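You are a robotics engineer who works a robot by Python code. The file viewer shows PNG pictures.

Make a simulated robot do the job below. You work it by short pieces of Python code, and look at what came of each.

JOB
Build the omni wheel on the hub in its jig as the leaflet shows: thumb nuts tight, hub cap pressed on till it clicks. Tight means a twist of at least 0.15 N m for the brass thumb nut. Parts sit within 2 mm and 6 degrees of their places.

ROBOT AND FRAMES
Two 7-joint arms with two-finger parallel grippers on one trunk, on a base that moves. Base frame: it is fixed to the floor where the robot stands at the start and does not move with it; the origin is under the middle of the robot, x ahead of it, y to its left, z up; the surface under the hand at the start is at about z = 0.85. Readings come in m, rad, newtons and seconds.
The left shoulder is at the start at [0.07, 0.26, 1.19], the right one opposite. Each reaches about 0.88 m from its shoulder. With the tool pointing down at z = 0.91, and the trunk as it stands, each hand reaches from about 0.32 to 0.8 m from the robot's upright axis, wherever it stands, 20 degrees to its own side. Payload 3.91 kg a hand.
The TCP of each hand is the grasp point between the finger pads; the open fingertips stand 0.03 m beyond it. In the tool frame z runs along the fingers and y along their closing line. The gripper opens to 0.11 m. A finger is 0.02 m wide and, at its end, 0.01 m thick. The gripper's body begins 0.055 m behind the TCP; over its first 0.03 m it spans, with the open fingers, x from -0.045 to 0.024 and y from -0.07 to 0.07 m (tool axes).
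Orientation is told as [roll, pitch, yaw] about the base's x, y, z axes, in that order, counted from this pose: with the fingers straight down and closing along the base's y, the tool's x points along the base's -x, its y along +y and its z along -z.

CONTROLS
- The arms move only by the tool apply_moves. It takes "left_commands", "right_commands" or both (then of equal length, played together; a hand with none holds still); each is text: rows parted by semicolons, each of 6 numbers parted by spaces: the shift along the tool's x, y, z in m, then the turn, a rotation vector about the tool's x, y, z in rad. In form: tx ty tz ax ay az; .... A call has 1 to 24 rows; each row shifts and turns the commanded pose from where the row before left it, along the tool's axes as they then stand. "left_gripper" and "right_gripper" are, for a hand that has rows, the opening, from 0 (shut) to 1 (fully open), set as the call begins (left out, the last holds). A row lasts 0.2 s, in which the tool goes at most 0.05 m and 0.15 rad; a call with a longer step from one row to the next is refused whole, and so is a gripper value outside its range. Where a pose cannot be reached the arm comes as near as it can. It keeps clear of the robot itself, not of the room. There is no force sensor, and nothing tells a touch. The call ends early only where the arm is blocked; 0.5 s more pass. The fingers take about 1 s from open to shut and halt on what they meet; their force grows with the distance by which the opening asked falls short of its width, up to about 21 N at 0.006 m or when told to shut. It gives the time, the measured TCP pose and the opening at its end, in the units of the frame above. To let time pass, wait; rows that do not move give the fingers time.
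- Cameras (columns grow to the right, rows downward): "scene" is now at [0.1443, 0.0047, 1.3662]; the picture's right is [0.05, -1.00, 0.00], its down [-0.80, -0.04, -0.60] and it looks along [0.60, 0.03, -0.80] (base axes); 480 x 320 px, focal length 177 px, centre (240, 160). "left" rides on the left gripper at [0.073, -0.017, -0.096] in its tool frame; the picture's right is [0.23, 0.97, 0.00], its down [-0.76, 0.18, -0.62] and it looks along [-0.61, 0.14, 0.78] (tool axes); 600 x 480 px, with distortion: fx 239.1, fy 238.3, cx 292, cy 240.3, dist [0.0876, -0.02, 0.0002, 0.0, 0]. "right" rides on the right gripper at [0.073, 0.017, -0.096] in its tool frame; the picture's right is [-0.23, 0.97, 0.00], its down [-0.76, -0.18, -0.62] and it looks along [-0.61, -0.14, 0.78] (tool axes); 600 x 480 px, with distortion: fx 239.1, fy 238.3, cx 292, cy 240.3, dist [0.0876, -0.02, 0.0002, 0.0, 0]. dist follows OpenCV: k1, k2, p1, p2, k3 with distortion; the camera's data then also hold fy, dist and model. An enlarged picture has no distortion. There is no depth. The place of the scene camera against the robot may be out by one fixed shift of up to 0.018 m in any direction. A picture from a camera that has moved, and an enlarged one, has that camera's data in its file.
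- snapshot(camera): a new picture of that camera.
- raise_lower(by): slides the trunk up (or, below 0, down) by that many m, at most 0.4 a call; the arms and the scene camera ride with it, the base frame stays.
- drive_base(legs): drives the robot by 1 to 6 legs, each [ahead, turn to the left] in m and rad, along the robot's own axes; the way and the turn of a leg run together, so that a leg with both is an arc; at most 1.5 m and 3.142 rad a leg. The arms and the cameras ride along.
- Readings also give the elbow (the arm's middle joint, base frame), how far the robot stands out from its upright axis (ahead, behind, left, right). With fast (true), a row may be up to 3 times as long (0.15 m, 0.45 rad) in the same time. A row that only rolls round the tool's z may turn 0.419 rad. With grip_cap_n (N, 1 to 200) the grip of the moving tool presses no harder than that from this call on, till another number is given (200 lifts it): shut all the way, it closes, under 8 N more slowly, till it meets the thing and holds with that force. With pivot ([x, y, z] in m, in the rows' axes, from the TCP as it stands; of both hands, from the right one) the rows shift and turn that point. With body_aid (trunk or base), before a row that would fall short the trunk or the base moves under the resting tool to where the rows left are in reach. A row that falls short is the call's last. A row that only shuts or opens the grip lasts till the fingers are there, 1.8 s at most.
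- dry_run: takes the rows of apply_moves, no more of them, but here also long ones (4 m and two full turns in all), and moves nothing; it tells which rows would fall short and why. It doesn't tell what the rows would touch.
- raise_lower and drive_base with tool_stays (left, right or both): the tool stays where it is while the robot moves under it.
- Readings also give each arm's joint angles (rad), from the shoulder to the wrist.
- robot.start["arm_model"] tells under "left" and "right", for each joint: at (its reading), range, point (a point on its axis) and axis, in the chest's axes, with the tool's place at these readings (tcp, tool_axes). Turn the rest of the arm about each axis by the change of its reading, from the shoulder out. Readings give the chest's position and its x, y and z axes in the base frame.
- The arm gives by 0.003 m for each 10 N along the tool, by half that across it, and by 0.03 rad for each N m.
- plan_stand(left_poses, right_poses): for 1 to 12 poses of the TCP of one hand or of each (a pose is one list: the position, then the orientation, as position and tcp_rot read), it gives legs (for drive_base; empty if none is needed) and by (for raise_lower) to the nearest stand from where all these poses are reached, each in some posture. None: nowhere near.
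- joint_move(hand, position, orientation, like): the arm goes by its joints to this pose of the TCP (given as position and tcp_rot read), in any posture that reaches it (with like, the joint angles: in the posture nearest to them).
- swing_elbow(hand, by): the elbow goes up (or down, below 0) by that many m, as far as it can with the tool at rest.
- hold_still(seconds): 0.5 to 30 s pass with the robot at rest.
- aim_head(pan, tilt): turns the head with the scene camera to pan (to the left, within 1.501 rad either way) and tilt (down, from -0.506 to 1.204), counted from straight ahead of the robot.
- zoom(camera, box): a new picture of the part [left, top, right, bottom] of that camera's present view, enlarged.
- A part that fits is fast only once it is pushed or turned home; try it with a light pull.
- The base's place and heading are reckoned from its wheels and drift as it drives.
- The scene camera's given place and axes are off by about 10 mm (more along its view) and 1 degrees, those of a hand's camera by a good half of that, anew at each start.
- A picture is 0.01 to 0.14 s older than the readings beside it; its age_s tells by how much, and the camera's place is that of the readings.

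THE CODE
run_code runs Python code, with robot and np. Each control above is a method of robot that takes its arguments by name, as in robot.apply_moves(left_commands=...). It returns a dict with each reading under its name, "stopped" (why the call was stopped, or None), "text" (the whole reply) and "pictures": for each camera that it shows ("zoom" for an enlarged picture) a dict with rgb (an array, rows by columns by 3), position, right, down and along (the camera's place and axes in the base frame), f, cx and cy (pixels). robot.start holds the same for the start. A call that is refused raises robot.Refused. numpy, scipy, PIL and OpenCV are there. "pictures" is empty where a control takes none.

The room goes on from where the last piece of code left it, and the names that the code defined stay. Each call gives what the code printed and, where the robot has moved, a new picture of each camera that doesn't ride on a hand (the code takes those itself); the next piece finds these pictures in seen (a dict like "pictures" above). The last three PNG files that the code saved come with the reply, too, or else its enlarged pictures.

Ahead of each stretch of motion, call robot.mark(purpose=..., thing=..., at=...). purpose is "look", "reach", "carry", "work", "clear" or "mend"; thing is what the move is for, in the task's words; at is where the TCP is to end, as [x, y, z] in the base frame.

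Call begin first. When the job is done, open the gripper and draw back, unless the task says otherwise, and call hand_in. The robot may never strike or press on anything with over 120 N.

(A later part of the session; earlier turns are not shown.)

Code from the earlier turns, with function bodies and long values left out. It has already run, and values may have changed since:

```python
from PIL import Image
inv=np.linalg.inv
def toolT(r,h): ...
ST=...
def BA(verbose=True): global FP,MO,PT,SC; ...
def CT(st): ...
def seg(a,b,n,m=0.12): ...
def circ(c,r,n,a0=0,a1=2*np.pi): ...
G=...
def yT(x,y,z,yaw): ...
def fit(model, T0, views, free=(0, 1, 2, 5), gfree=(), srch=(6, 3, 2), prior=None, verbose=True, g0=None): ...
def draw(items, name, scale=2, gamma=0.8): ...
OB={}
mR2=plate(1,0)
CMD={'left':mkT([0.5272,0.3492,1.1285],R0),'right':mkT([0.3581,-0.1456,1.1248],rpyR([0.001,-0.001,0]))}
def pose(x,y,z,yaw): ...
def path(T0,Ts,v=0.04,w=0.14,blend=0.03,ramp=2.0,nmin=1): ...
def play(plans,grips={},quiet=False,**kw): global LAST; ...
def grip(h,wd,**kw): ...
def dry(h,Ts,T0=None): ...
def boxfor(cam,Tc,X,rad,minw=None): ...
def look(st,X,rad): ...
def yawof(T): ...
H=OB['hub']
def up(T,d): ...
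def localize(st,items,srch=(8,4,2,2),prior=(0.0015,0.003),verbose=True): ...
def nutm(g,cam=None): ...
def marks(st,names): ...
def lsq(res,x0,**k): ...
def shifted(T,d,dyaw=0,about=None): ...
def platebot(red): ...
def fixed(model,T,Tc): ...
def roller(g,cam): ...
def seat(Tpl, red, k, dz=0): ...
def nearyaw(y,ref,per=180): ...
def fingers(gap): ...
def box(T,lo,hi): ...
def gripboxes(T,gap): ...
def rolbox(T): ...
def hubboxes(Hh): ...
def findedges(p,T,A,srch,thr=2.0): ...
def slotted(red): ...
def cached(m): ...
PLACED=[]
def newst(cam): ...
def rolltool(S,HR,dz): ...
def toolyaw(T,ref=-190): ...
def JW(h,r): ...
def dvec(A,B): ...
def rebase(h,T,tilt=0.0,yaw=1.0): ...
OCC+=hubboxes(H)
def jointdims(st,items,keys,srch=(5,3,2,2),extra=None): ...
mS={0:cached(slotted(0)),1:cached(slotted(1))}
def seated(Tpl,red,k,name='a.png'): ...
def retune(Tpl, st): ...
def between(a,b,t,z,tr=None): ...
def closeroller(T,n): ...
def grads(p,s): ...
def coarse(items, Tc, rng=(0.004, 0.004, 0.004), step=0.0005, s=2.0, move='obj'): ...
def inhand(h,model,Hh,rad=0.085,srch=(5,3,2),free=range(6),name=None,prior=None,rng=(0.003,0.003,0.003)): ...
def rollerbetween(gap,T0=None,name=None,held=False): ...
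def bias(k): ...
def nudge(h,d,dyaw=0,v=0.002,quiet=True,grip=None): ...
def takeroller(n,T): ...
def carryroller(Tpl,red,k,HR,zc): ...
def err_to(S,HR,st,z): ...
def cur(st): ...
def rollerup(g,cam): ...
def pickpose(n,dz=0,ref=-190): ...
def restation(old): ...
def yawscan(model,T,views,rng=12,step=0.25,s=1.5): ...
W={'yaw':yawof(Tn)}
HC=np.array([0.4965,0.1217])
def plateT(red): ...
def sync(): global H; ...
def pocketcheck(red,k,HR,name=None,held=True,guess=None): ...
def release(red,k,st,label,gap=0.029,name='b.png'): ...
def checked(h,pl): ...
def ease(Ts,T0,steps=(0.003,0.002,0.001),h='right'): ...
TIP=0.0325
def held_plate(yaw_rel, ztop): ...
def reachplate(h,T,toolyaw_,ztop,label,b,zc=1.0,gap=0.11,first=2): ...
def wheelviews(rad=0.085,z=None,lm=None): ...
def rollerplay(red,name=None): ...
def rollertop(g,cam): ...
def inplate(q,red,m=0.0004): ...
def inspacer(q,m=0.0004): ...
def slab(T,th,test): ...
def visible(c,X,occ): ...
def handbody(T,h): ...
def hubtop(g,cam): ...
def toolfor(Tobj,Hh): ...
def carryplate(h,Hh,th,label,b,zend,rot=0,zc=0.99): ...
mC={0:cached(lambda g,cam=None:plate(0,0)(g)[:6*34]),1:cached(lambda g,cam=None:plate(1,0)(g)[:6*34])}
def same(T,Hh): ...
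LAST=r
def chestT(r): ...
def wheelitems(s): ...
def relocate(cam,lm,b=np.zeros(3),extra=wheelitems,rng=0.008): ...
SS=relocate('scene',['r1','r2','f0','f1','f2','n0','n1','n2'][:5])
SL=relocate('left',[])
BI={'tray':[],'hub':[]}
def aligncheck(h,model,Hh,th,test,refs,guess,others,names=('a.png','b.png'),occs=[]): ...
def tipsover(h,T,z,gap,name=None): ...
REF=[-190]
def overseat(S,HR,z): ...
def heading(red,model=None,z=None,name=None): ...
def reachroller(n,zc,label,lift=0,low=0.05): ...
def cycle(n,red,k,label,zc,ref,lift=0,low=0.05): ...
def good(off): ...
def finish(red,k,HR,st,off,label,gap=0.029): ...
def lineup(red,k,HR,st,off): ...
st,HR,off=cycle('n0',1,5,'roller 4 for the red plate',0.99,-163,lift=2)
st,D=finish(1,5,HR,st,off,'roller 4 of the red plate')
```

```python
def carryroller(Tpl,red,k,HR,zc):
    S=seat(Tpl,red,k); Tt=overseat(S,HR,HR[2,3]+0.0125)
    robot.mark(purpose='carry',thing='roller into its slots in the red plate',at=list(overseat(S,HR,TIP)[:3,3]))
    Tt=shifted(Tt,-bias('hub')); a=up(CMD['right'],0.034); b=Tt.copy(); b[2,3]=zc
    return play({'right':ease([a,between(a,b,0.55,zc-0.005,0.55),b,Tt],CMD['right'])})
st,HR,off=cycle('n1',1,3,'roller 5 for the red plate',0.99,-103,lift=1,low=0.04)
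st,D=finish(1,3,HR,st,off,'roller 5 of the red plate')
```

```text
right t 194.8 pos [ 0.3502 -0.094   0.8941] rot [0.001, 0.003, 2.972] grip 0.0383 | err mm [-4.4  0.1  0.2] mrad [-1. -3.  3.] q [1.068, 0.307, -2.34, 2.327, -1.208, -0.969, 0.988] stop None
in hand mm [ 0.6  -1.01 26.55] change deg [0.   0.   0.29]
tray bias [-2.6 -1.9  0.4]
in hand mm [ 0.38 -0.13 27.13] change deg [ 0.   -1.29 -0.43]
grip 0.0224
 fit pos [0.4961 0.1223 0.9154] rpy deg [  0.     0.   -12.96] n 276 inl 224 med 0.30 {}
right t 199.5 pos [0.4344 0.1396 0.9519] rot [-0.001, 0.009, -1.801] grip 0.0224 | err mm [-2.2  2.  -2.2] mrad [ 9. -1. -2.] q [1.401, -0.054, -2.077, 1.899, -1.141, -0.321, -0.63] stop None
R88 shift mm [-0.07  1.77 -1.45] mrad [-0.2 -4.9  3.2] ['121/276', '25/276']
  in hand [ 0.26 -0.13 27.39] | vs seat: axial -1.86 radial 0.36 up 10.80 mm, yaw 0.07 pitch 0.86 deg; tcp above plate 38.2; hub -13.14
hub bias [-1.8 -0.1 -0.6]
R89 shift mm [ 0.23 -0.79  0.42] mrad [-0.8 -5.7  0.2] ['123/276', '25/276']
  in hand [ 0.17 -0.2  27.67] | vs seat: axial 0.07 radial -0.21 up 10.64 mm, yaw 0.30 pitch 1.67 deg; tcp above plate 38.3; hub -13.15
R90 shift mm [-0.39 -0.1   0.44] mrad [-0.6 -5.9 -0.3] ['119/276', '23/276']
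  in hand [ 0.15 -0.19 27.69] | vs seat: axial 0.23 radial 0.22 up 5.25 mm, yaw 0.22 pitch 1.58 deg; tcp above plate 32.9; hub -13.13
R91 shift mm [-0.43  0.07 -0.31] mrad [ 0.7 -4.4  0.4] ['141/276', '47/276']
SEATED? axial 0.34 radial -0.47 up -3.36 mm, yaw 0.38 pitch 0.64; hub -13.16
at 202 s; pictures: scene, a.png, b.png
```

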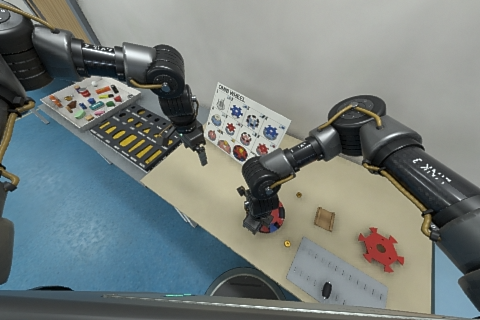

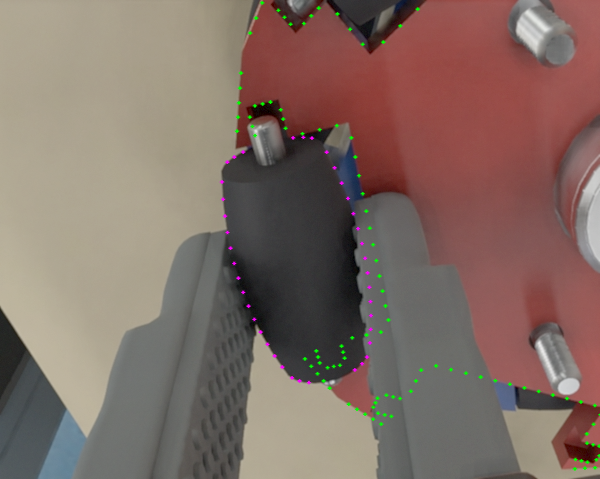

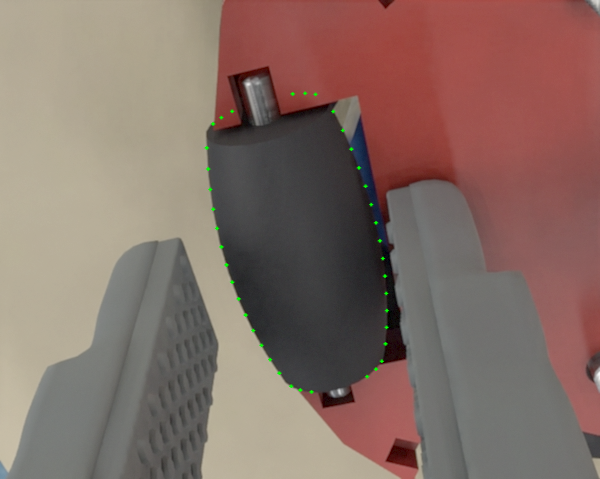

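```python
Tt=shifted(pickpose('n2'),-bias('tray')); a=CMD['right'].copy(); a[2,3]=1.0
S=seat(plateT(1),1,4); e=pose(*S[:2,3],0.99,-223)
for low in(0.035,0.028,0.022):
    b=up(Tt,low); m=pose(0.42,-0.03,0.965,-160)
    print(low,dry('right',[a,m,b,Tt,b,pose(0.42,-0.03,0.965,-205),e,up(e,-0.04)]))
```

```text
0.035 every row is in reach
0.028 every row is in reach
0.022 every row is in reach
at 202 s; pictures: scene
```

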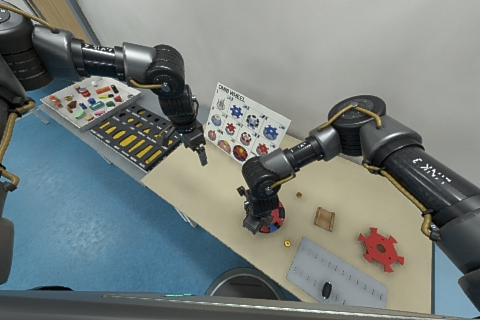

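```python
REF[0]=-223
robot.mark(purpose='reach',thing='roller 6 for the red plate',at=list(pickpose('n2')[:3,3]))
pl=ease([a,pose(0.42,-0.03,0.965,-165),up(Tt,0.035),Tt],CMD['right'])
play({'right':pl[:1]},quiet=True); play({'right':pl[1:]},{'right':0.038})
T=rollerbetween(0.038); HR=takeroller('n2',T); heading(1)
S=seat(plateT(1),1,4); Tt=shifted(overseat(S,HR,HR[2,3]+0.0125),-bias('hub')); b=Tt.copy(); b[2,3]=0.99
robot.mark(purpose='carry',thing='roller into its slots in the red plate',at=list(overseat(S,HR,TIP)[:3,3]))
play({'right':ease([up(CMD['right'],0.03),pose(0.42,-0.03,0.972,-207),b,Tt],CMD['right'])})
st,HR,off=pocketcheck(1,4,HR); BI['hub'].append(cur(st)); print('hub bias',(cur(st)*1000).round(1))
st,HR,off=lineup(1,4,HR,st,off)
st,D=finish(1,4,HR,st,off,'roller 6 of the red plate',gap=0.027)
```

```text
right t 207.0 pos [ 0.3433 -0.1413  0.8922] rot [0.001, 0.0, 2.971] grip 0.0382 | err mm [-3.4 -1.1 -1.7] mrad [-1.  0.  1.] q [0.986, 0.51, -2.3, 2.368, -1.176, -1.072, 0.792] stop None
in hand mm [-0.77 -0.58 26.24] change deg [0.   0.   0.04]
tray bias [-1.4 -1.8  0.1]
in hand mm [-0.95 -0.05 26.42] change deg [ 0.   -0.68 -0.22]
grip 0.0222
 fit pos [0.4958 0.1222 0.9154] rpy deg [  0.     0.   -12.92] n 276 inl 238 med 0.29 {}
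right t 210.7 pos [0.4522 0.077  0.9519] rot [-0.003, -0.003, 2.395] grip 0.0222 | err mm [-3.7  1.  -1.8] mrad [4. 0. 6.] q [1.396, 0.112, -2.105, 2.032, -1.134, -0.396, 1.412] stop None
R93 shift mm [ 0.53  0.24 -0.92] mrad [-4.7  0.1  0.4] ['112/276', '37/276']
  in hand [-1.03 -0.15 26.63] | vs seat: axial 0.16 radial -0.62 up 11.36 mm, yaw 0.68 pitch -0.94 deg; tcp above plate 38.0; hub -12.94
hub bias [-1.4 -1.1 -0.3]
R94 shift mm [-0.65 -0.82  0.67] mrad [-5.9  0.1  0.6] ['108/276', '35/276']
  in hand [-1.09 -0.15 26.8 ] | vs seat: axial 0.12 radial 0.70 up 6.37 mm, yaw 0.69 pitch -1.20 deg; tcp above plate 33.2; hub -12.97
R95 shift mm [ 0.45  0.36 -0.35] mrad [-3.   2.7 -0.5] ['123/276', '50/276']
SEATED? axial 0.19 radial -0.55 up -2.91 mm, yaw 0.01 pitch 0.29; hub -12.94
at 212 s; pictures: scene, a.png, b.png
```

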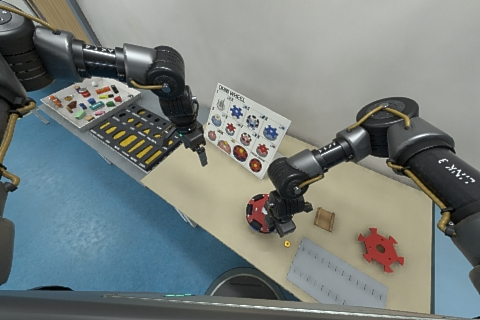

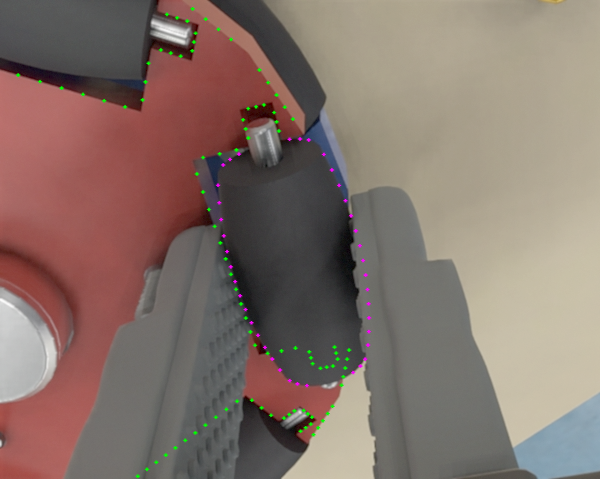

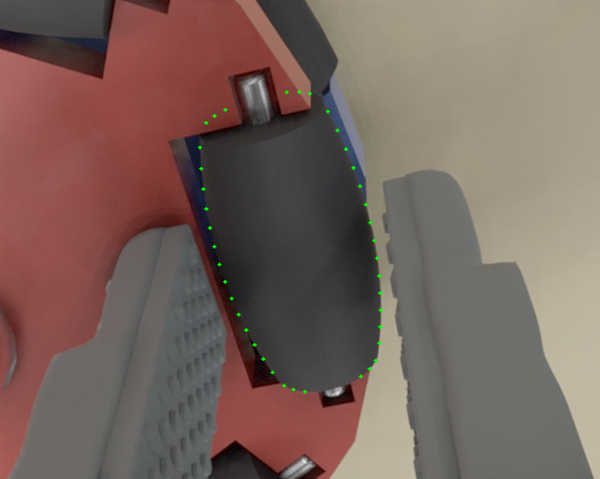

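```python
ss=restation(SS); localize(ss,marks(ss,['r2','u2','u3']),srch=(6,3,2),prior=(0.001,0.0005))
p=look(ss,[0.585,-0.107,0.86],0.07); q=look(ss,[0.55,-0.304,0.86],0.08)
ring=lambda g,cam=None: circ([0,0,0],0.049,60)
draw([(p,CT(ss),[(ring,yT(0.5853,-0.1071,0.862,0),None)]),(q,CT(ss),[(mR2,OB['r2'],None)])],'a.png',2)
```

```text
S96 shift mm [-3.53 -1.21  4.57] mrad [ 3.  -2.   0.7] ['253/276', '7/48', '5/48']
at 212 s; pictures: a.png
```

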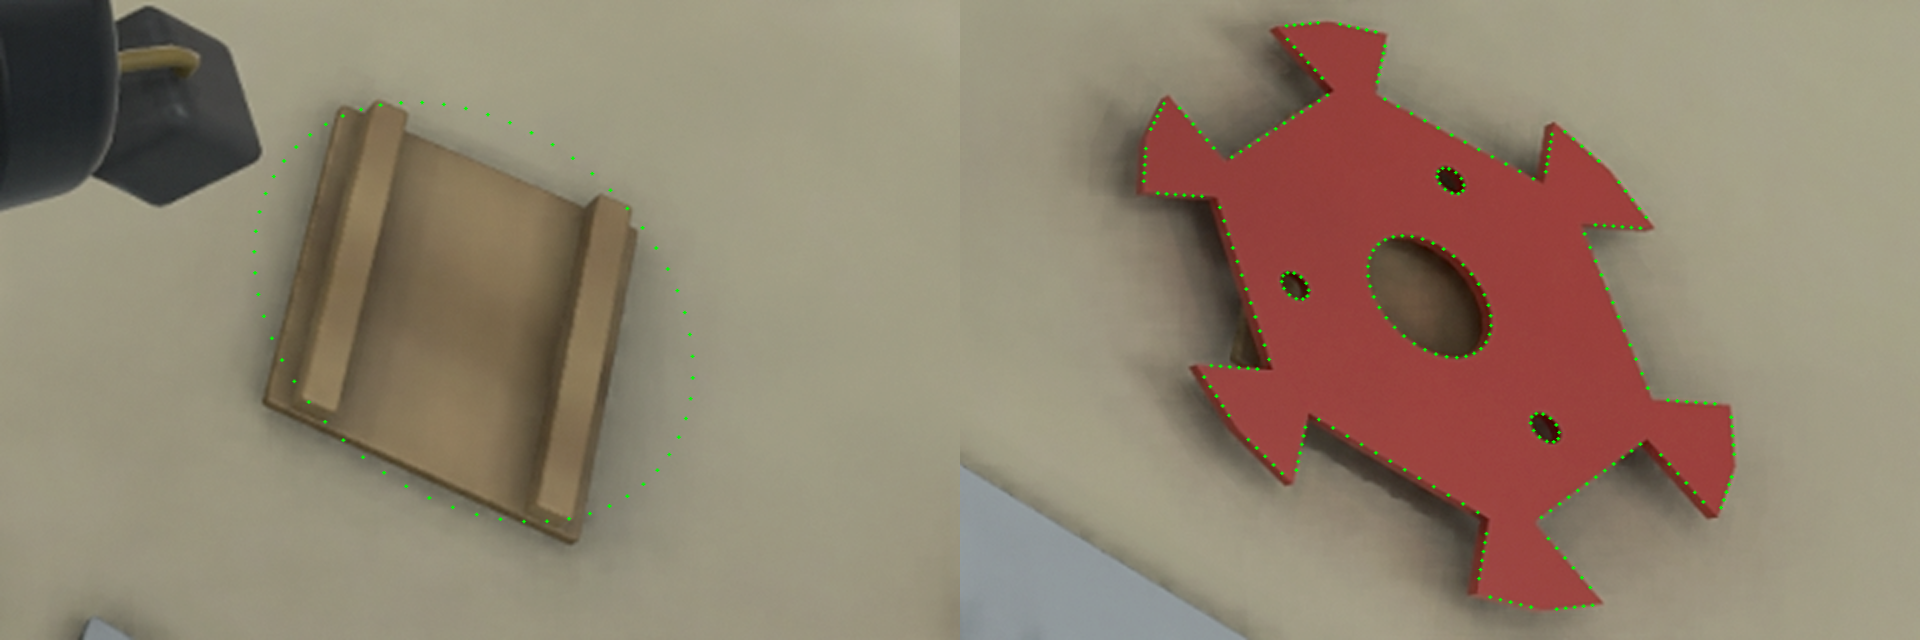

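```python
H4=reachplate('right',OB['r2'],yawof(OB['r2'])-210,0.0248,'flat red cover',np.array([-0.0015,-0.0015,0.0003]),zc=0.99,first=3)
OCC[:]=gripboxes(np.eye(4),0.11)
T,p=inhand('right',mR2,H4,name='a.png',srch=(8,5,3,2),rng=(0.004,0.004,0.004)); OCC[:]=[]; H4=T
LM=['u1','u2','u3']
def wheelviews(rad=0.085,z=None,lm=None):
    ss=restation(SS); sl=restation(SL); X=np.r_[HC,z or 0.9]; ps,pl=look(ss,X,rad),look(sl,X,rad)
    return ss,sl,ps,pl
Th=rollerplay(1,'b.png')
```

```text
right t 216.7 pos [ 0.5459 -0.3031  0.8922] rot [0.001, -0.003, 2.431] grip 0.1098 | err mm [-5.2 -0.7  1.2] mrad [ 1.  3. -5.] q [1.216, 1.246, -2.152, 1.934, -0.714, -0.391, 0.037] stop None
in hand mm [-0.38 -0.52 25.41] change deg [ 0.27  0.09 -0.09]
S97 shift mm [-2.62 -1.34  1.06] mrad [ 0.1 -0.7 -0.6] ['236/276']
L98 shift mm [-0.7  -0.96  0.52] mrad [ 0.9 -1.5 -0. ] ['177/276']
hub in plate [ 0.32 -0.54 16.28] 0.06
0 axial -0.15 radial -0.21 up -3.13
1 axial 0.53 radial -0.26 up -3.34
2 axial -0.60 radial -0.71 up -3.51
3 axial -0.07 radial -0.69 up -3.15
4 axial 0.03 radial -0.70 up -2.97
5 axial -0.29 radial 0.03 up -3.10
at 217 s; pictures: scene, a.png, b.png
```

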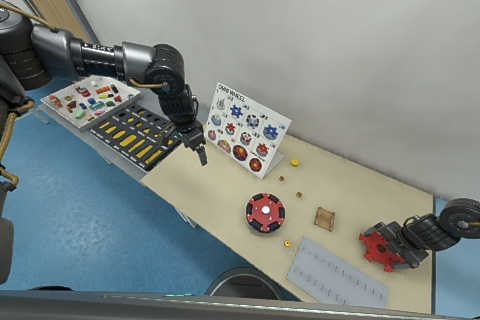

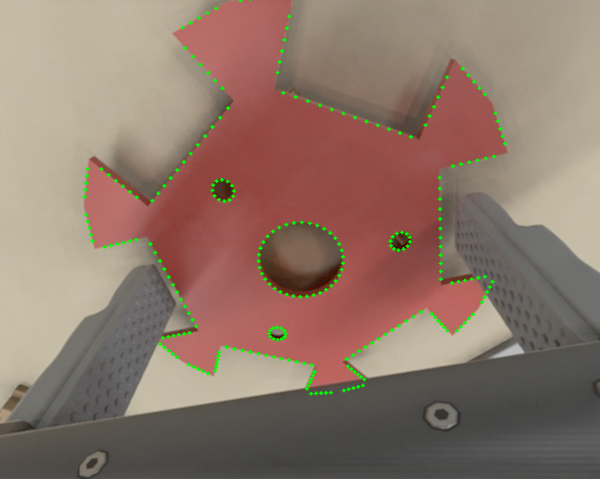

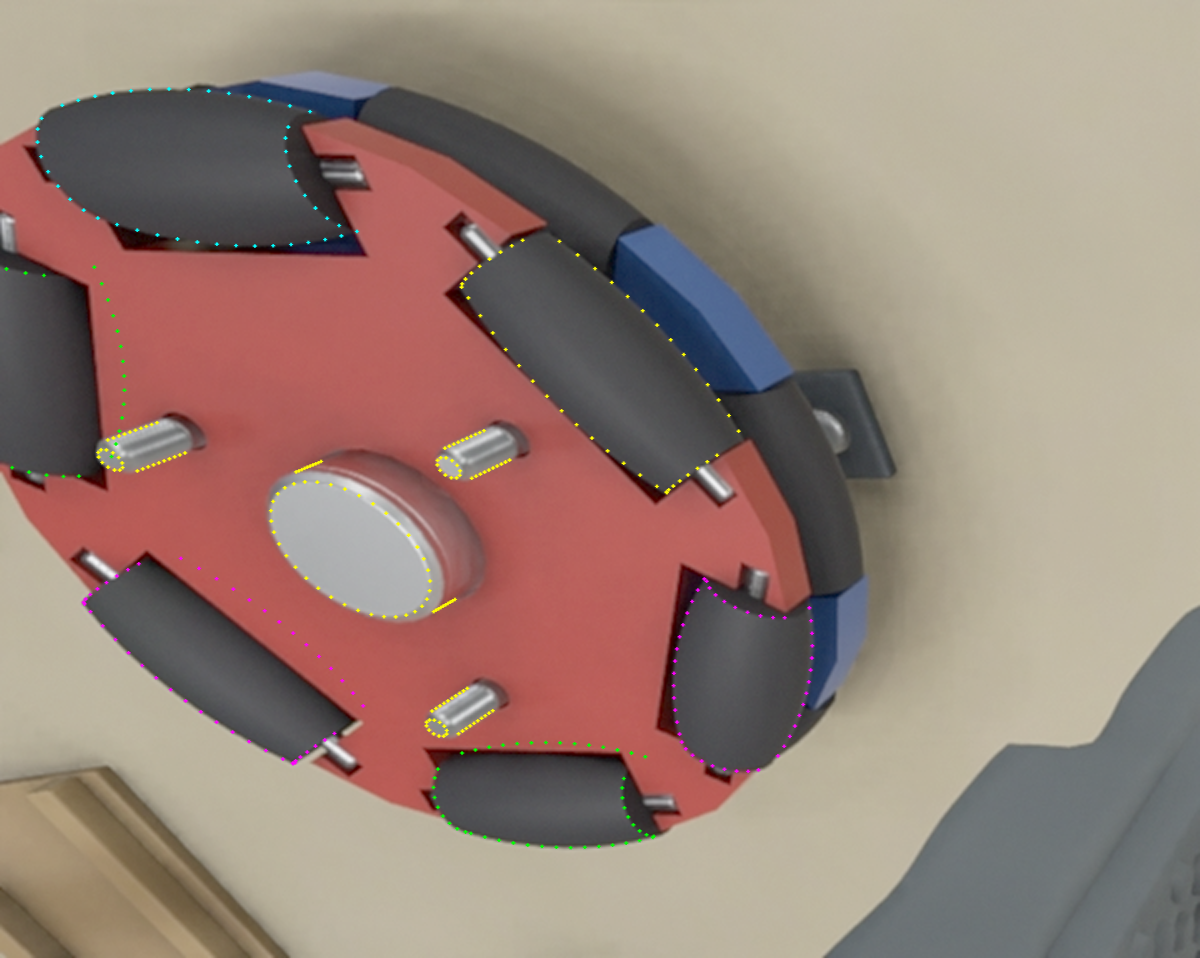

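```python
r=grip('right',0)
OCC[:]=gripboxes(np.eye(4),0.1); H4,p=inhand('right',mR2,H4,rng=(0.002,0.002,0.002)); OCC[:]=[]
bh=bias('hub'); print(bh)
carryplate('right',H4,0.004,'flat red cover onto the hub',bh,0.956)
st,H4,Ta,Tb=aligncheck('right',mR2,H4,0.004,lambda q:inplate(q,1),[(mS[1],plateT(1))],bh,[SS,SL])
```

```text
right t 217.9 pos [ 0.546  -0.3031  0.8921] rot [0.001, -0.003, 2.431] grip 0.0986 | err mm [-5.1 -0.7  1.1] mrad [ 1.  3. -5.] q [1.216, 1.246, -2.15, 1.932, -0.714, -0.389, 0.037] stop None
in hand mm [-0.18 -0.12 25.22] change deg [0.04 0.01 0.05]
[-0.0015 -0.0009  0.0003]
right t 222.2 pos [0.4935 0.1209 0.9645] rot [-0.004, -0.002, 2.395] grip 0.0986 | err mm [-4.6 -1.4 -1. ] mrad [ 4. -1.  4.] q [1.405, 0.098, -1.995, 1.845, -1.183, -0.279, 1.262] stop None
in hand [-0.21 -0.14 25.11]
R99 shift mm [-0.11 -1.2  -1.06] mrad [-0.  -0.1  0.1] ['32/276', '15/152']
S100 shift mm [-2.55 -1.32  3.78] mrad [-0.1 -0.  -0.1] ['56/276', '3/152']
L101 shift mm [-0.85 -1.46  1.06] mrad [ 3.5 -1.5  0.2] ['69/276', '3/152']
hand cam offset mm [-0.07 -1.06  8.06] yaw 0.26 tilt [-0.05 -0.41]
side cams offset mm [-0.4  -1.17  8.31] yaw 0.17 tilt [-0.05 -0.41]
at 222 s; pictures: scene, a.png, b.png
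```

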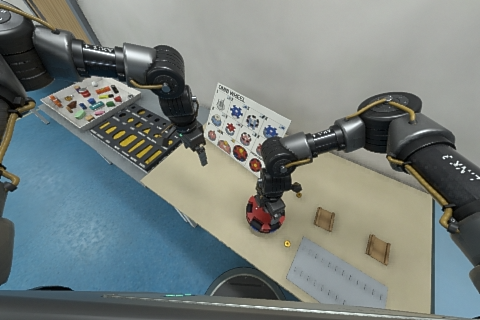

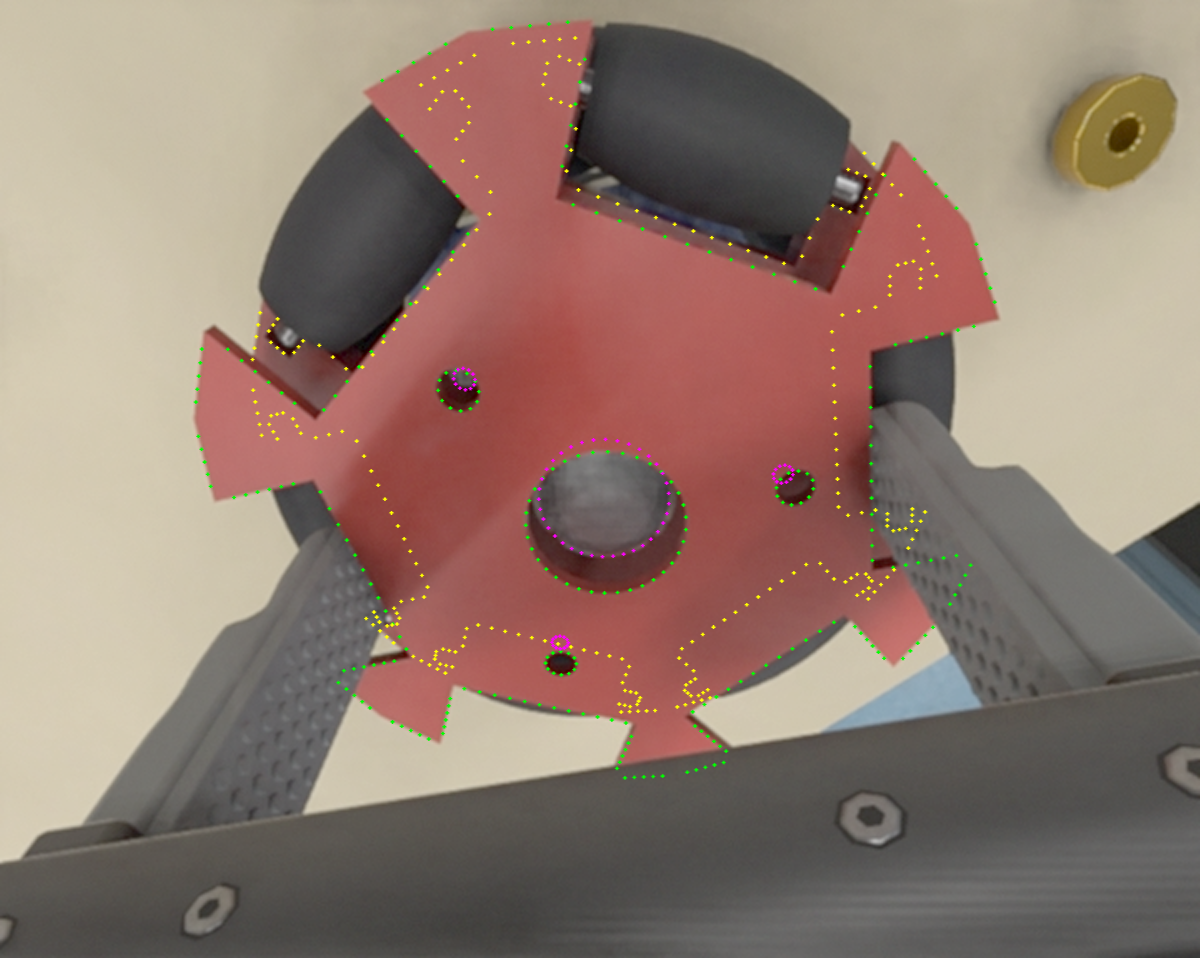

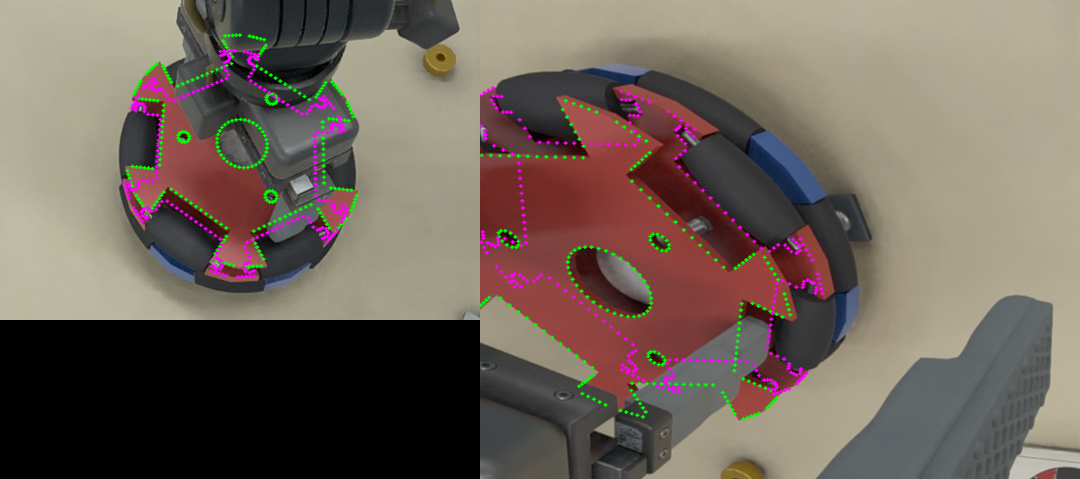

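```python
BI['hub'].append(cur(st))
a=shifted(CMD['right'],[0.0002,0.0007,-0.0015],-0.1); r=play({'right':[a]+path(a,[up(a,-0.0075)],v=0.003)})
st,T,Ta,Tb=aligncheck('right',mR2,H4,0.004,lambda q:inplate(q,1),[(mS[1],plateT(1))],cur(st),[SS,SL],names=None)
p=look(st,Ta[:3,3],0.05); draw([(p,CT(st),[])],'a.png',2,0.6)
```

```text
right t 223.5 pos [0.4937 0.1232 0.9564] rot [-0.004, -0.002, 2.395] grip 0.0986 | err mm [-4.6  0.2 -0.1] mrad [ 4. -1.  6.] q [1.389, 0.094, -2.002, 1.826, -1.175, -0.29, 1.246] stop None
in hand [-0.22 -0.18 25.12]
R102 shift mm [ 1.2  -1.7  -3.59] mrad [-0.  0.  0.] ['8/276', '22/152']
S103 shift mm [-2.85 -1.38  4.51] mrad [-0.  -0.1 -0.1] ['54/276', '3/152']
L104 shift mm [-1.97 -3.24  0.33] mrad [ 7.8 -3.5  3.4] ['49/276', '15/152']
hand cam offset mm [ 1.15 -2.72  4.46] yaw 0.25 tilt [ 0.01 -0.37]
side cams offset mm [-1.12 -0.25  0.21] yaw -0.14 tilt [ 0.   -0.37]
at 224 s; pictures: scene, a.png
```

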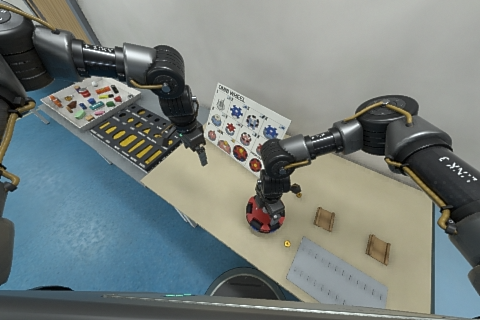

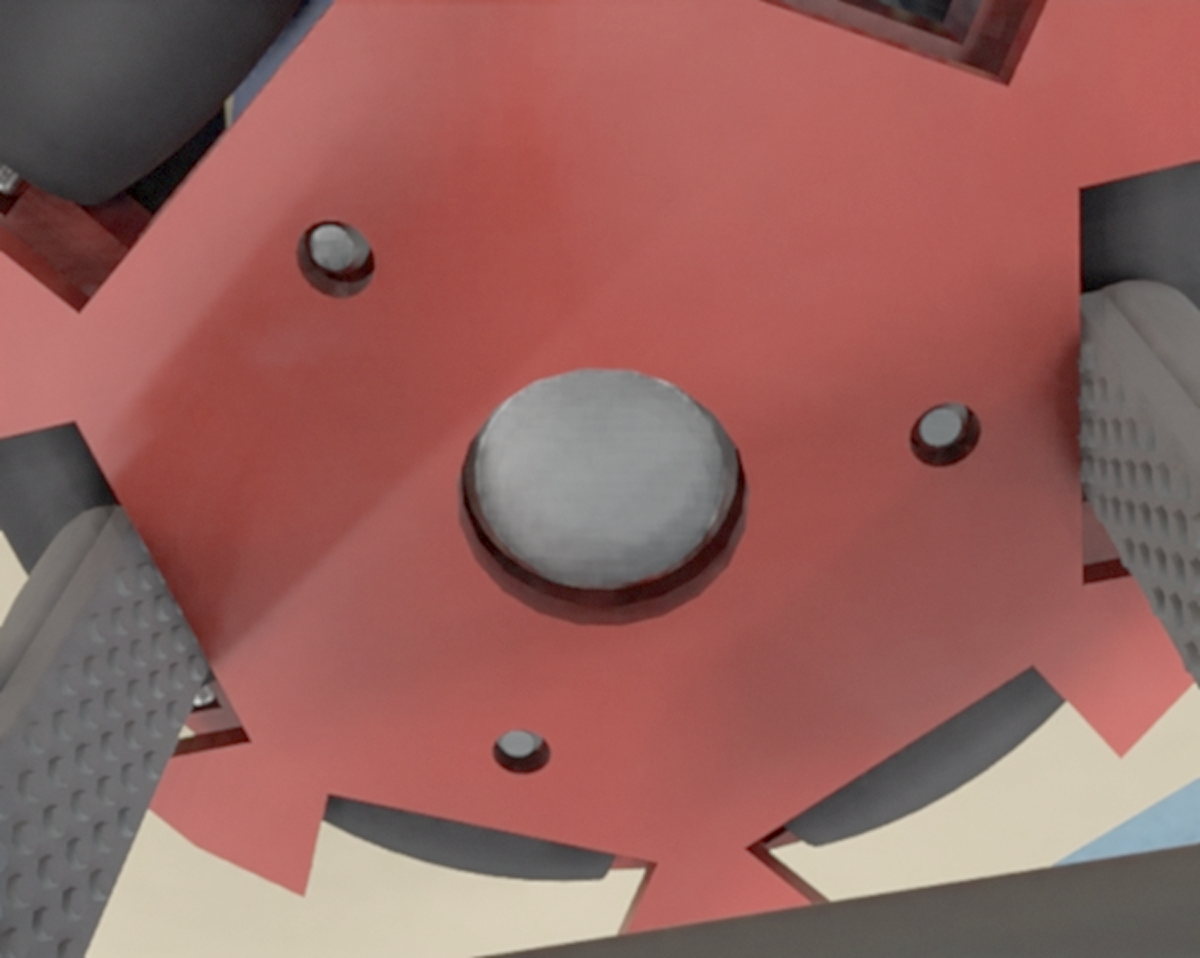

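```python
H4=T; OCC[:]=[]
pp=robot.zoom(camera='right',box=boxfor('right',MO['right'],H4[:3,3],0.048))['pictures']['zoom']
Th=H4@yT(0,0,-0.0005,0); Th=shifted(Th,coarse([(pp,hubtop,Th)],MO['right'],(0.0015,0.0015,0.002),0.00025,1.2)); Th,_=fit(hubtop,Th,[(pp,MO['right'])],srch=(3,2,2),verbose=False)
D=inv(H4)@Th; print('hub in cover',(D[:3,3]*1000).round(2),yawof(D))
draw([(pp,MO['right'],[(hubtop,Th,None)])],'b.png',1,0.6)
if np.hypot(*D[:2,3])<0.0009 and D[2,3]>-0.002:
    robot.mark(purpose='clear',thing='flat red cover',at=list(up(CMD['right'],0.05)[:3,3]))
    r=grip('right',0.105)
    OCC[:]=gripboxes(np.eye(4),0.105)
    T,p=inhand('right',mR2,shifted(H4,[0,0,0.012]),rng=(0.002,0.002,0.008),name='a.png'); OCC[:]=[]
    print('dropped by',(T[2,3]-H4[2,3])*1000); Th=tipsover('right',T,0.0125,0.105)
    pl=look(SL,np.r_[HC,0.91],0.09); Image.fromarray(pl['rgb']).resize((1200,958),Image.LANCZOS).save('c.png')
```

```text
hub in cover [ 1.   -0.5   0.34] -0.155092027440182
at 224 s; pictures: b.png
```

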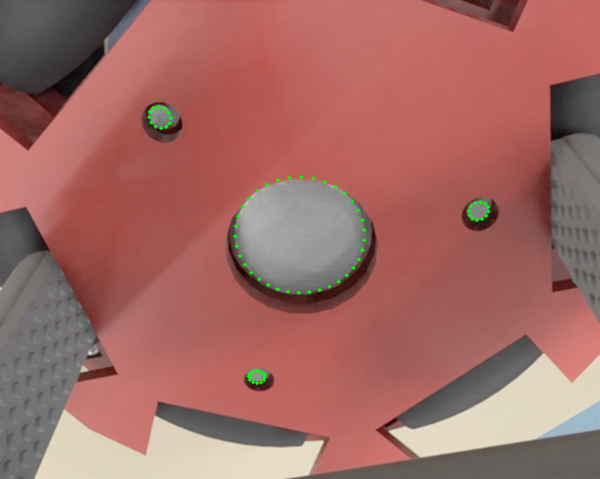

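```python
nudge('right',[0.0007,-0.0002,-0.0012],v=0.002)
OCC[:]=gripboxes(np.eye(4),0.1); H4,p=inhand('right',mR2,H4,rng=(0.001,0.001,0.002)); OCC[:]=[]
pp=robot.zoom(camera='right',box=boxfor('right',MO['right'],H4[:3,3],0.048))['pictures']['zoom']
Th=H4@yT(0,0,0.001,0); Th=shifted(Th,coarse([(pp,hubtop,Th)],MO['right'],(0.0015,0.0015,0.002),0.00025,1.2)); Th,_=fit(hubtop,Th,[(pp,MO['right'])],srch=(3,2,2),verbose=False)
D=inv(H4)@Th; print('hub in cover',(D[:3,3]*1000).round(2),yawof(D))
if np.hypot(*D[:2,3])<0.0013 and D[2,3]>-0.001:
    robot.mark(purpose='clear',thing='flat red cover',at=list(up(CMD['right'],0.05)[:3,3]))
    r=grip('right',0.105)
    OCC[:]=gripboxes(np.eye(4),0.105)
    T,p=inhand('right',mR2,shifted(H4,[0,0,0.012]),rng=(0.002,0.002,0.008),name='a.png'); OCC[:]=[]
    print('dropped by',(T[2,3]-H4[2,3])*1000); Th=tipsover('right',T,0.0125,0.105)
    pl=look(SL,np.r_[HC,0.91],0.09); Image.fromarray(pl['rgb']).resize((1200,958),Image.LANCZOS).save('c.png')
```

```text
in hand mm [-0.22 -0.19 25.11] change deg [ 0.03  0.   -0.01]
hub in cover [-0.36 -0.47  1.83] -0.18335030983823544
right t 225.0 pos [0.4953 0.1231 0.9549] rot [-0.002, -0.002, 2.395] grip 0.1055 | err mm [-3.7  0.3 -0.4] mrad [3. 0. 6.] q [1.386, 0.096, -2.004, 1.819, -1.171, -0.29, 1.237] stop None
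in hand mm [-0.54 -0.21 35.95] change deg [-0.38 -0.11 -0.16]
dropped by 10.847983399581967
stud tips over the part [-0.07 -0.32 13.24]
at 225 s; pictures: scene, a.png, c.png
```

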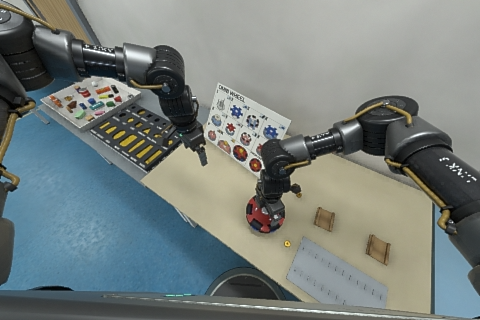

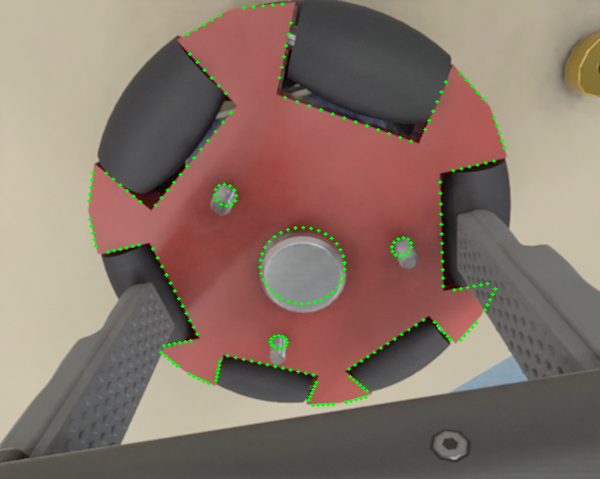

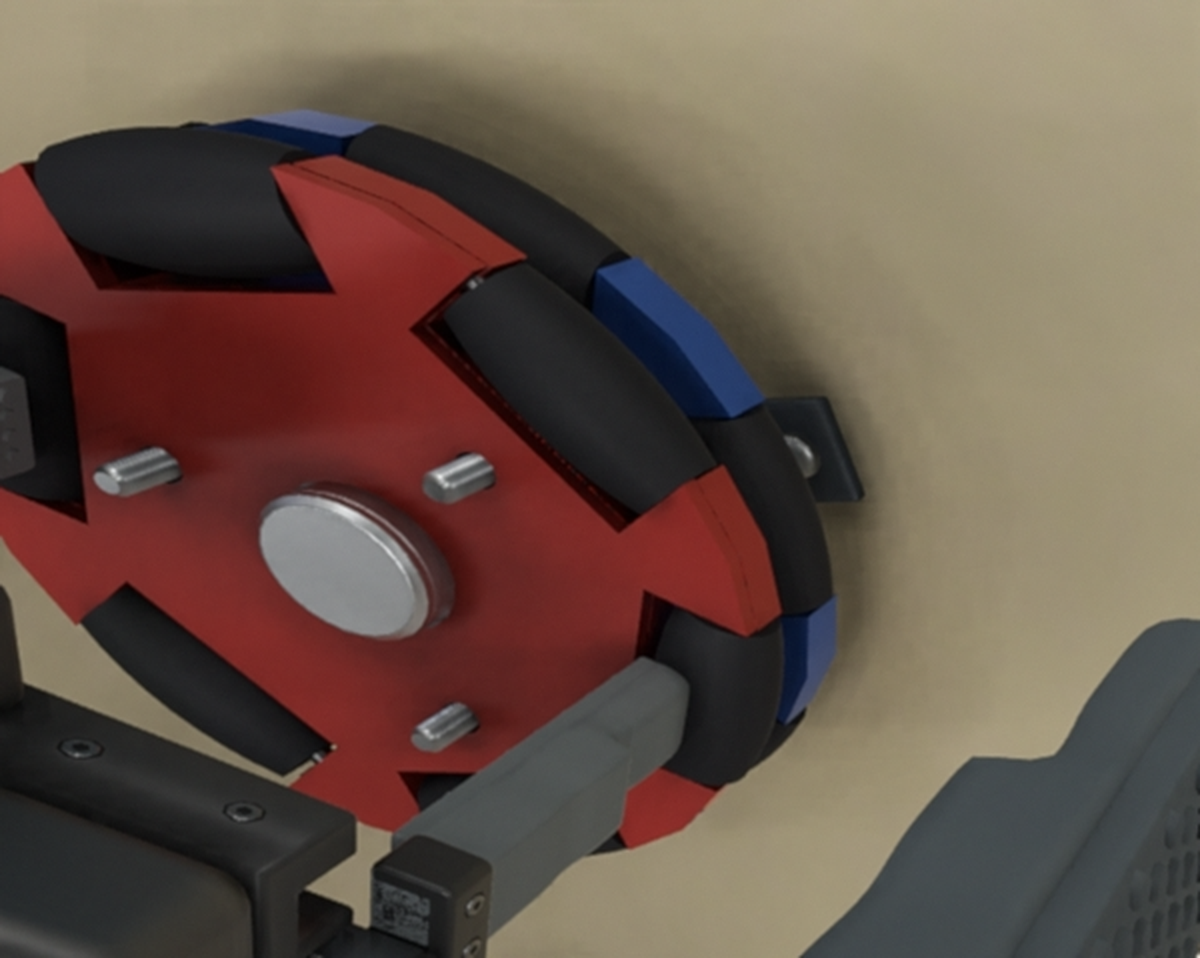

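```python
ZC=0.9191
def nutpick(n,yaw0,zt=0.0234):
    T=OB[n]; y=nearyaw(yawof(T)+15,yaw0,30); return pose(T[0,3],T[1,3],T[2,3]+zt,y)
Tt=nutpick('u1',-40); HN=inv(Tt)@OB['u1']; print(toolyaw(Tt))
robot.mark(purpose='reach',thing='brass thumb nut 1',at=list(Tt[:3,3]))
Tt=shifted(Tt,-np.array([-0.002,-0.0012,0.0004])); a=CMD['right'].copy(); a[2,3]=0.985; a[:3,:3]=pose(0,0,0,-218)[:3,:3]
pl=ease([up(CMD['right'],0.02),pose(0.47,0.075,0.99,-140),pose(*Tt[:2,3],0.985,-50),up(Tt,0.04),Tt],CMD['right'])
play({'right':pl[:2]},quiet=True); r=play({'right':pl[2:]},{'right':0.036})
def wheelloc(guess,gap=None,extra=[],name=None,studs=True,rng=0.004):
    st=newst('right'); T0=shifted(CMD['right'],guess); T0[:3,:3]=toolT(LAST,'right')[:3,:3]; ST[st]['T']=T0; SC[st]=T0.copy(); gap=gap or LAST['right_grip_width']
    Tc=yT(*HC,ZC,np.radians(W['yaw'])); p=look(st,Tc[:3,3],0.085); its=[(p,mC[1],Tc)]
    def occ(): OCC[:]=gripboxes(SC[st],gap)+sum([rolbox(t) for t in PLACED],[])+[f(SC[st]) for f in extra]
    occ(); SC[st]=shifted(SC[st],-coarse(its,CT(st),(rng,rng,0.003),0.001,3)); occ()
    localize(st,its,srch=(10,6,3,2),prior=(0.003,0.002)); OCC[:]=[]
    if name: draw([(p,CT(st),[(mC[1],Tc,None),(hubtop,H,None)])],name,1,0.6)
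    return st
st=wheelloc([-0.002,-0.0012,0.0004],name='a.png'); print(cur(st)*1000)
Tn=inv(SC[st])@OB['u1']; print('nut expected in hand',Tn[:3,3]*1000)
pn=robot.zoom(camera='right',box=boxfor('right',MO['right'],Tn[:3,3]+[0,0,0.005],0.026))['pictures']['zoom']
draw([(pn,MO['right'],[(nutm,Tn,None)])],'b.png',2,0.7)
```

```text
-35.59
right t 232.5 pos [0.4283 0.0096 0.8882] rot [0.0, -0.001, -0.619] grip 0.036 | err mm [-4.9 -0.2  1.4] mrad [-1. -1.  2.] q [1.213, 0.241, -2.183, 2.047, -1.082, -0.62, -1.976] stop None
R105 shift mm [-1.28  1.25 -0.13] mrad [ 0.  0. -0.] ['10/204']
[-3.278   0.0532  0.2684]
nut expected in hand [-1.7455 -0.2797 23.2698]
at 233 s; pictures: scene, a.png, b.png
```

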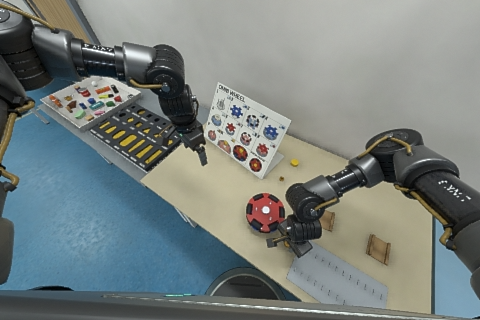

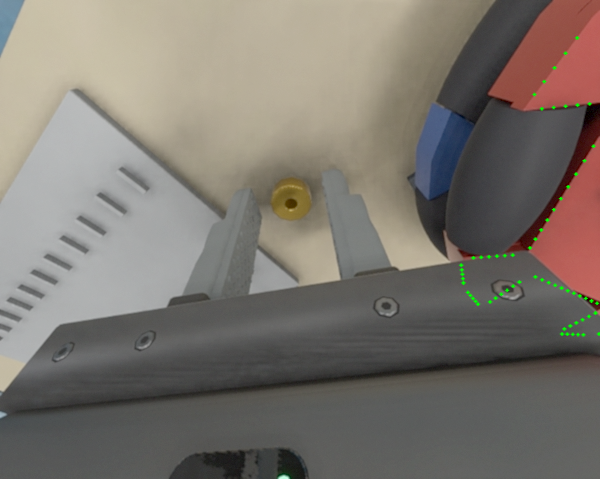

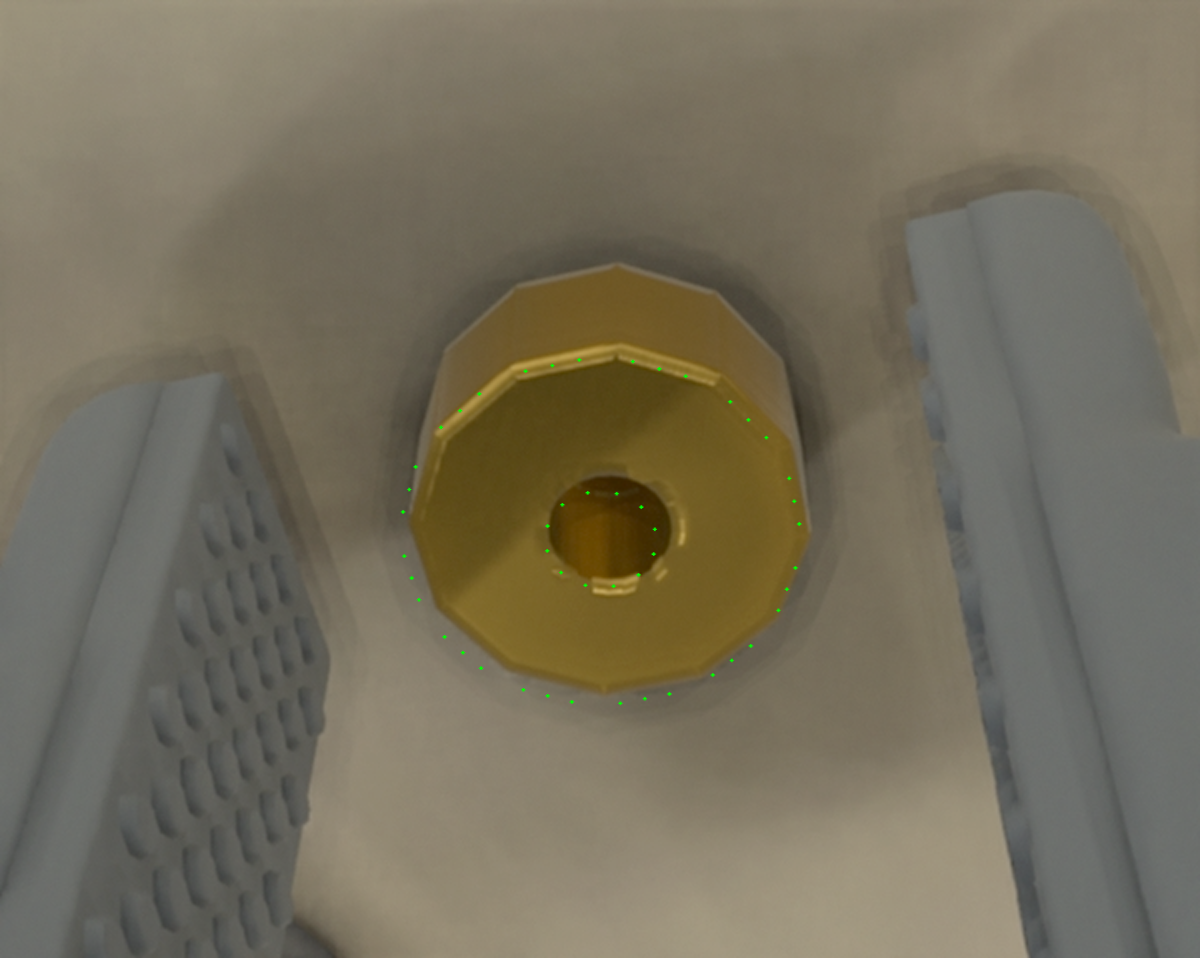

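```python
def nutsil(g,cam):
    R=g['nutR']; L=[]
    for a in np.arange(12)*np.pi/6:
        n=np.array([np.cos(a+np.pi/12),np.sin(a+np.pi/12)]); c=(n@cam[:2]-R)/np.linalg.norm(cam[:2]); z=-g['nutH'] if c>0 else -0.0003
        L.append(seg([R*np.cos(a),R*np.sin(a),z],[R*np.cos(a+np.pi/6),R*np.sin(a+np.pi/6),z],4,0.2))
    return np.vstack(L+[circ([0,0,-0.0003],g['nuth'],16)])
G.update(nutR=0.0111,nutH=0.0105,nuth=0.00335)
OCC[:]=[]
T0=shifted(Tn,coarse([(pn,nutsil,Tn)],MO['right'],(0.002,0.002,0),0.0002,2))
T,g=fit(nutsil,T0,[(pn,MO['right'])],free=(0,1,5),gfree=('nutR','nutH','nuth'),srch=(8,5,3,2))
draw([(pn,MO['right'],[(nutsil,T,g)])],'a.png',1,0.7)
# the tray's corners as a second check of the hand's height
ps=ST[st]['pic']; 
pt=look(st,PT['trNL'],0.02); pt2=look(st,PT['trFL'],0.02); print(PT['trNL'],PT['trFL'])
tray=lambda g,cam=None: np.vstack([seg(PT['trNL'],PT['trFL'],30,0.03),seg(PT['trNL'],PT['trNR'],30,0.03)[:15],seg(PT['trFL'],PT['trFR'],30,0.03)[:3]])
pw_=robot.zoom(camera='right',box=[0,40,320,300])['pictures']['zoom']; draw([(pw_,CT(st),[(tray,np.eye(4),None)])],'b.png',1)
for k in('nutR','nutH','nuth'): G[k]=g[k]
HN=T
r=grip('right',0)
def nutinhand(HN,gap=0.0215,name=None,freez=False,rng=(0.002,0.001,0),yaw=False):
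    p=robot.zoom(camera='right',box=boxfor('right',MO['right'],HN[:3,3]+[0,0,0.005],0.026))['pictures']['zoom']; OCC[:]=gripboxes(np.eye(4),gap)
    T=HN
    if yaw: T=yawscan(nutsil,T,[(p,MO['right'])],15,1,3)
    T=shifted(T,coarse([(p,nutsil,T)],MO['right'],rng,0.00025,2))
    if yaw: T=yawscan(nutsil,T,[(p,MO['right'])],15,1,2)
    T,_=fit(nutsil,T,[(p,MO['right'])],free=(0,1,2,5) if freez else (0,1,5),srch=(5,3,2),verbose=False)
    T2,_=fit(nutsil,T,[(p,MO['right'])],free=range(6),srch=(4,3,2),verbose=False); OCC[:]=[]
    print('nut in hand',(T[:3,3]*1000).round(2),'flat off by %.1f deg'%((yawof(T))%30-15),'| free fit',(T2[:3,3]*1000).round(2),'tilt',np.degrees(T2[:2,2]).round(1))
    if name: draw([(p,MO['right'],[(nutsil,T,None)])],name,1,0.7)
    return T
HN=nutinhand(HN,name='c.png')
```

```text
fit pos [-0.0013  0.0003  0.0233] rpy deg [-179.96   -0.04  135.28] n 64 inl 55 med 0.16 {'nutR': 10.9, 'nutH': 10.08, 'nuth': 3.27}
[ 0.3254 -0.0152  0.8564] [ 0.4826 -0.0426  0.8564]
right t 233.3 pos [0.4286 0.0094 0.8879] rot [0.0, -0.001, -0.619] grip 0.0202 | err mm [-4.6 -0.4  1.1] mrad [-1. -1.  2.] q [1.213, 0.241, -2.183, 2.046, -1.08, -0.62, -1.976] stop None
nut in hand [-1.21 -0.08 23.27] flat off by -0.3 deg | free fit [-1.03  0.11 22.78] tilt [-0.7  0.6]
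at 233 s; pictures: scene, a.png, b.png, c.png
```

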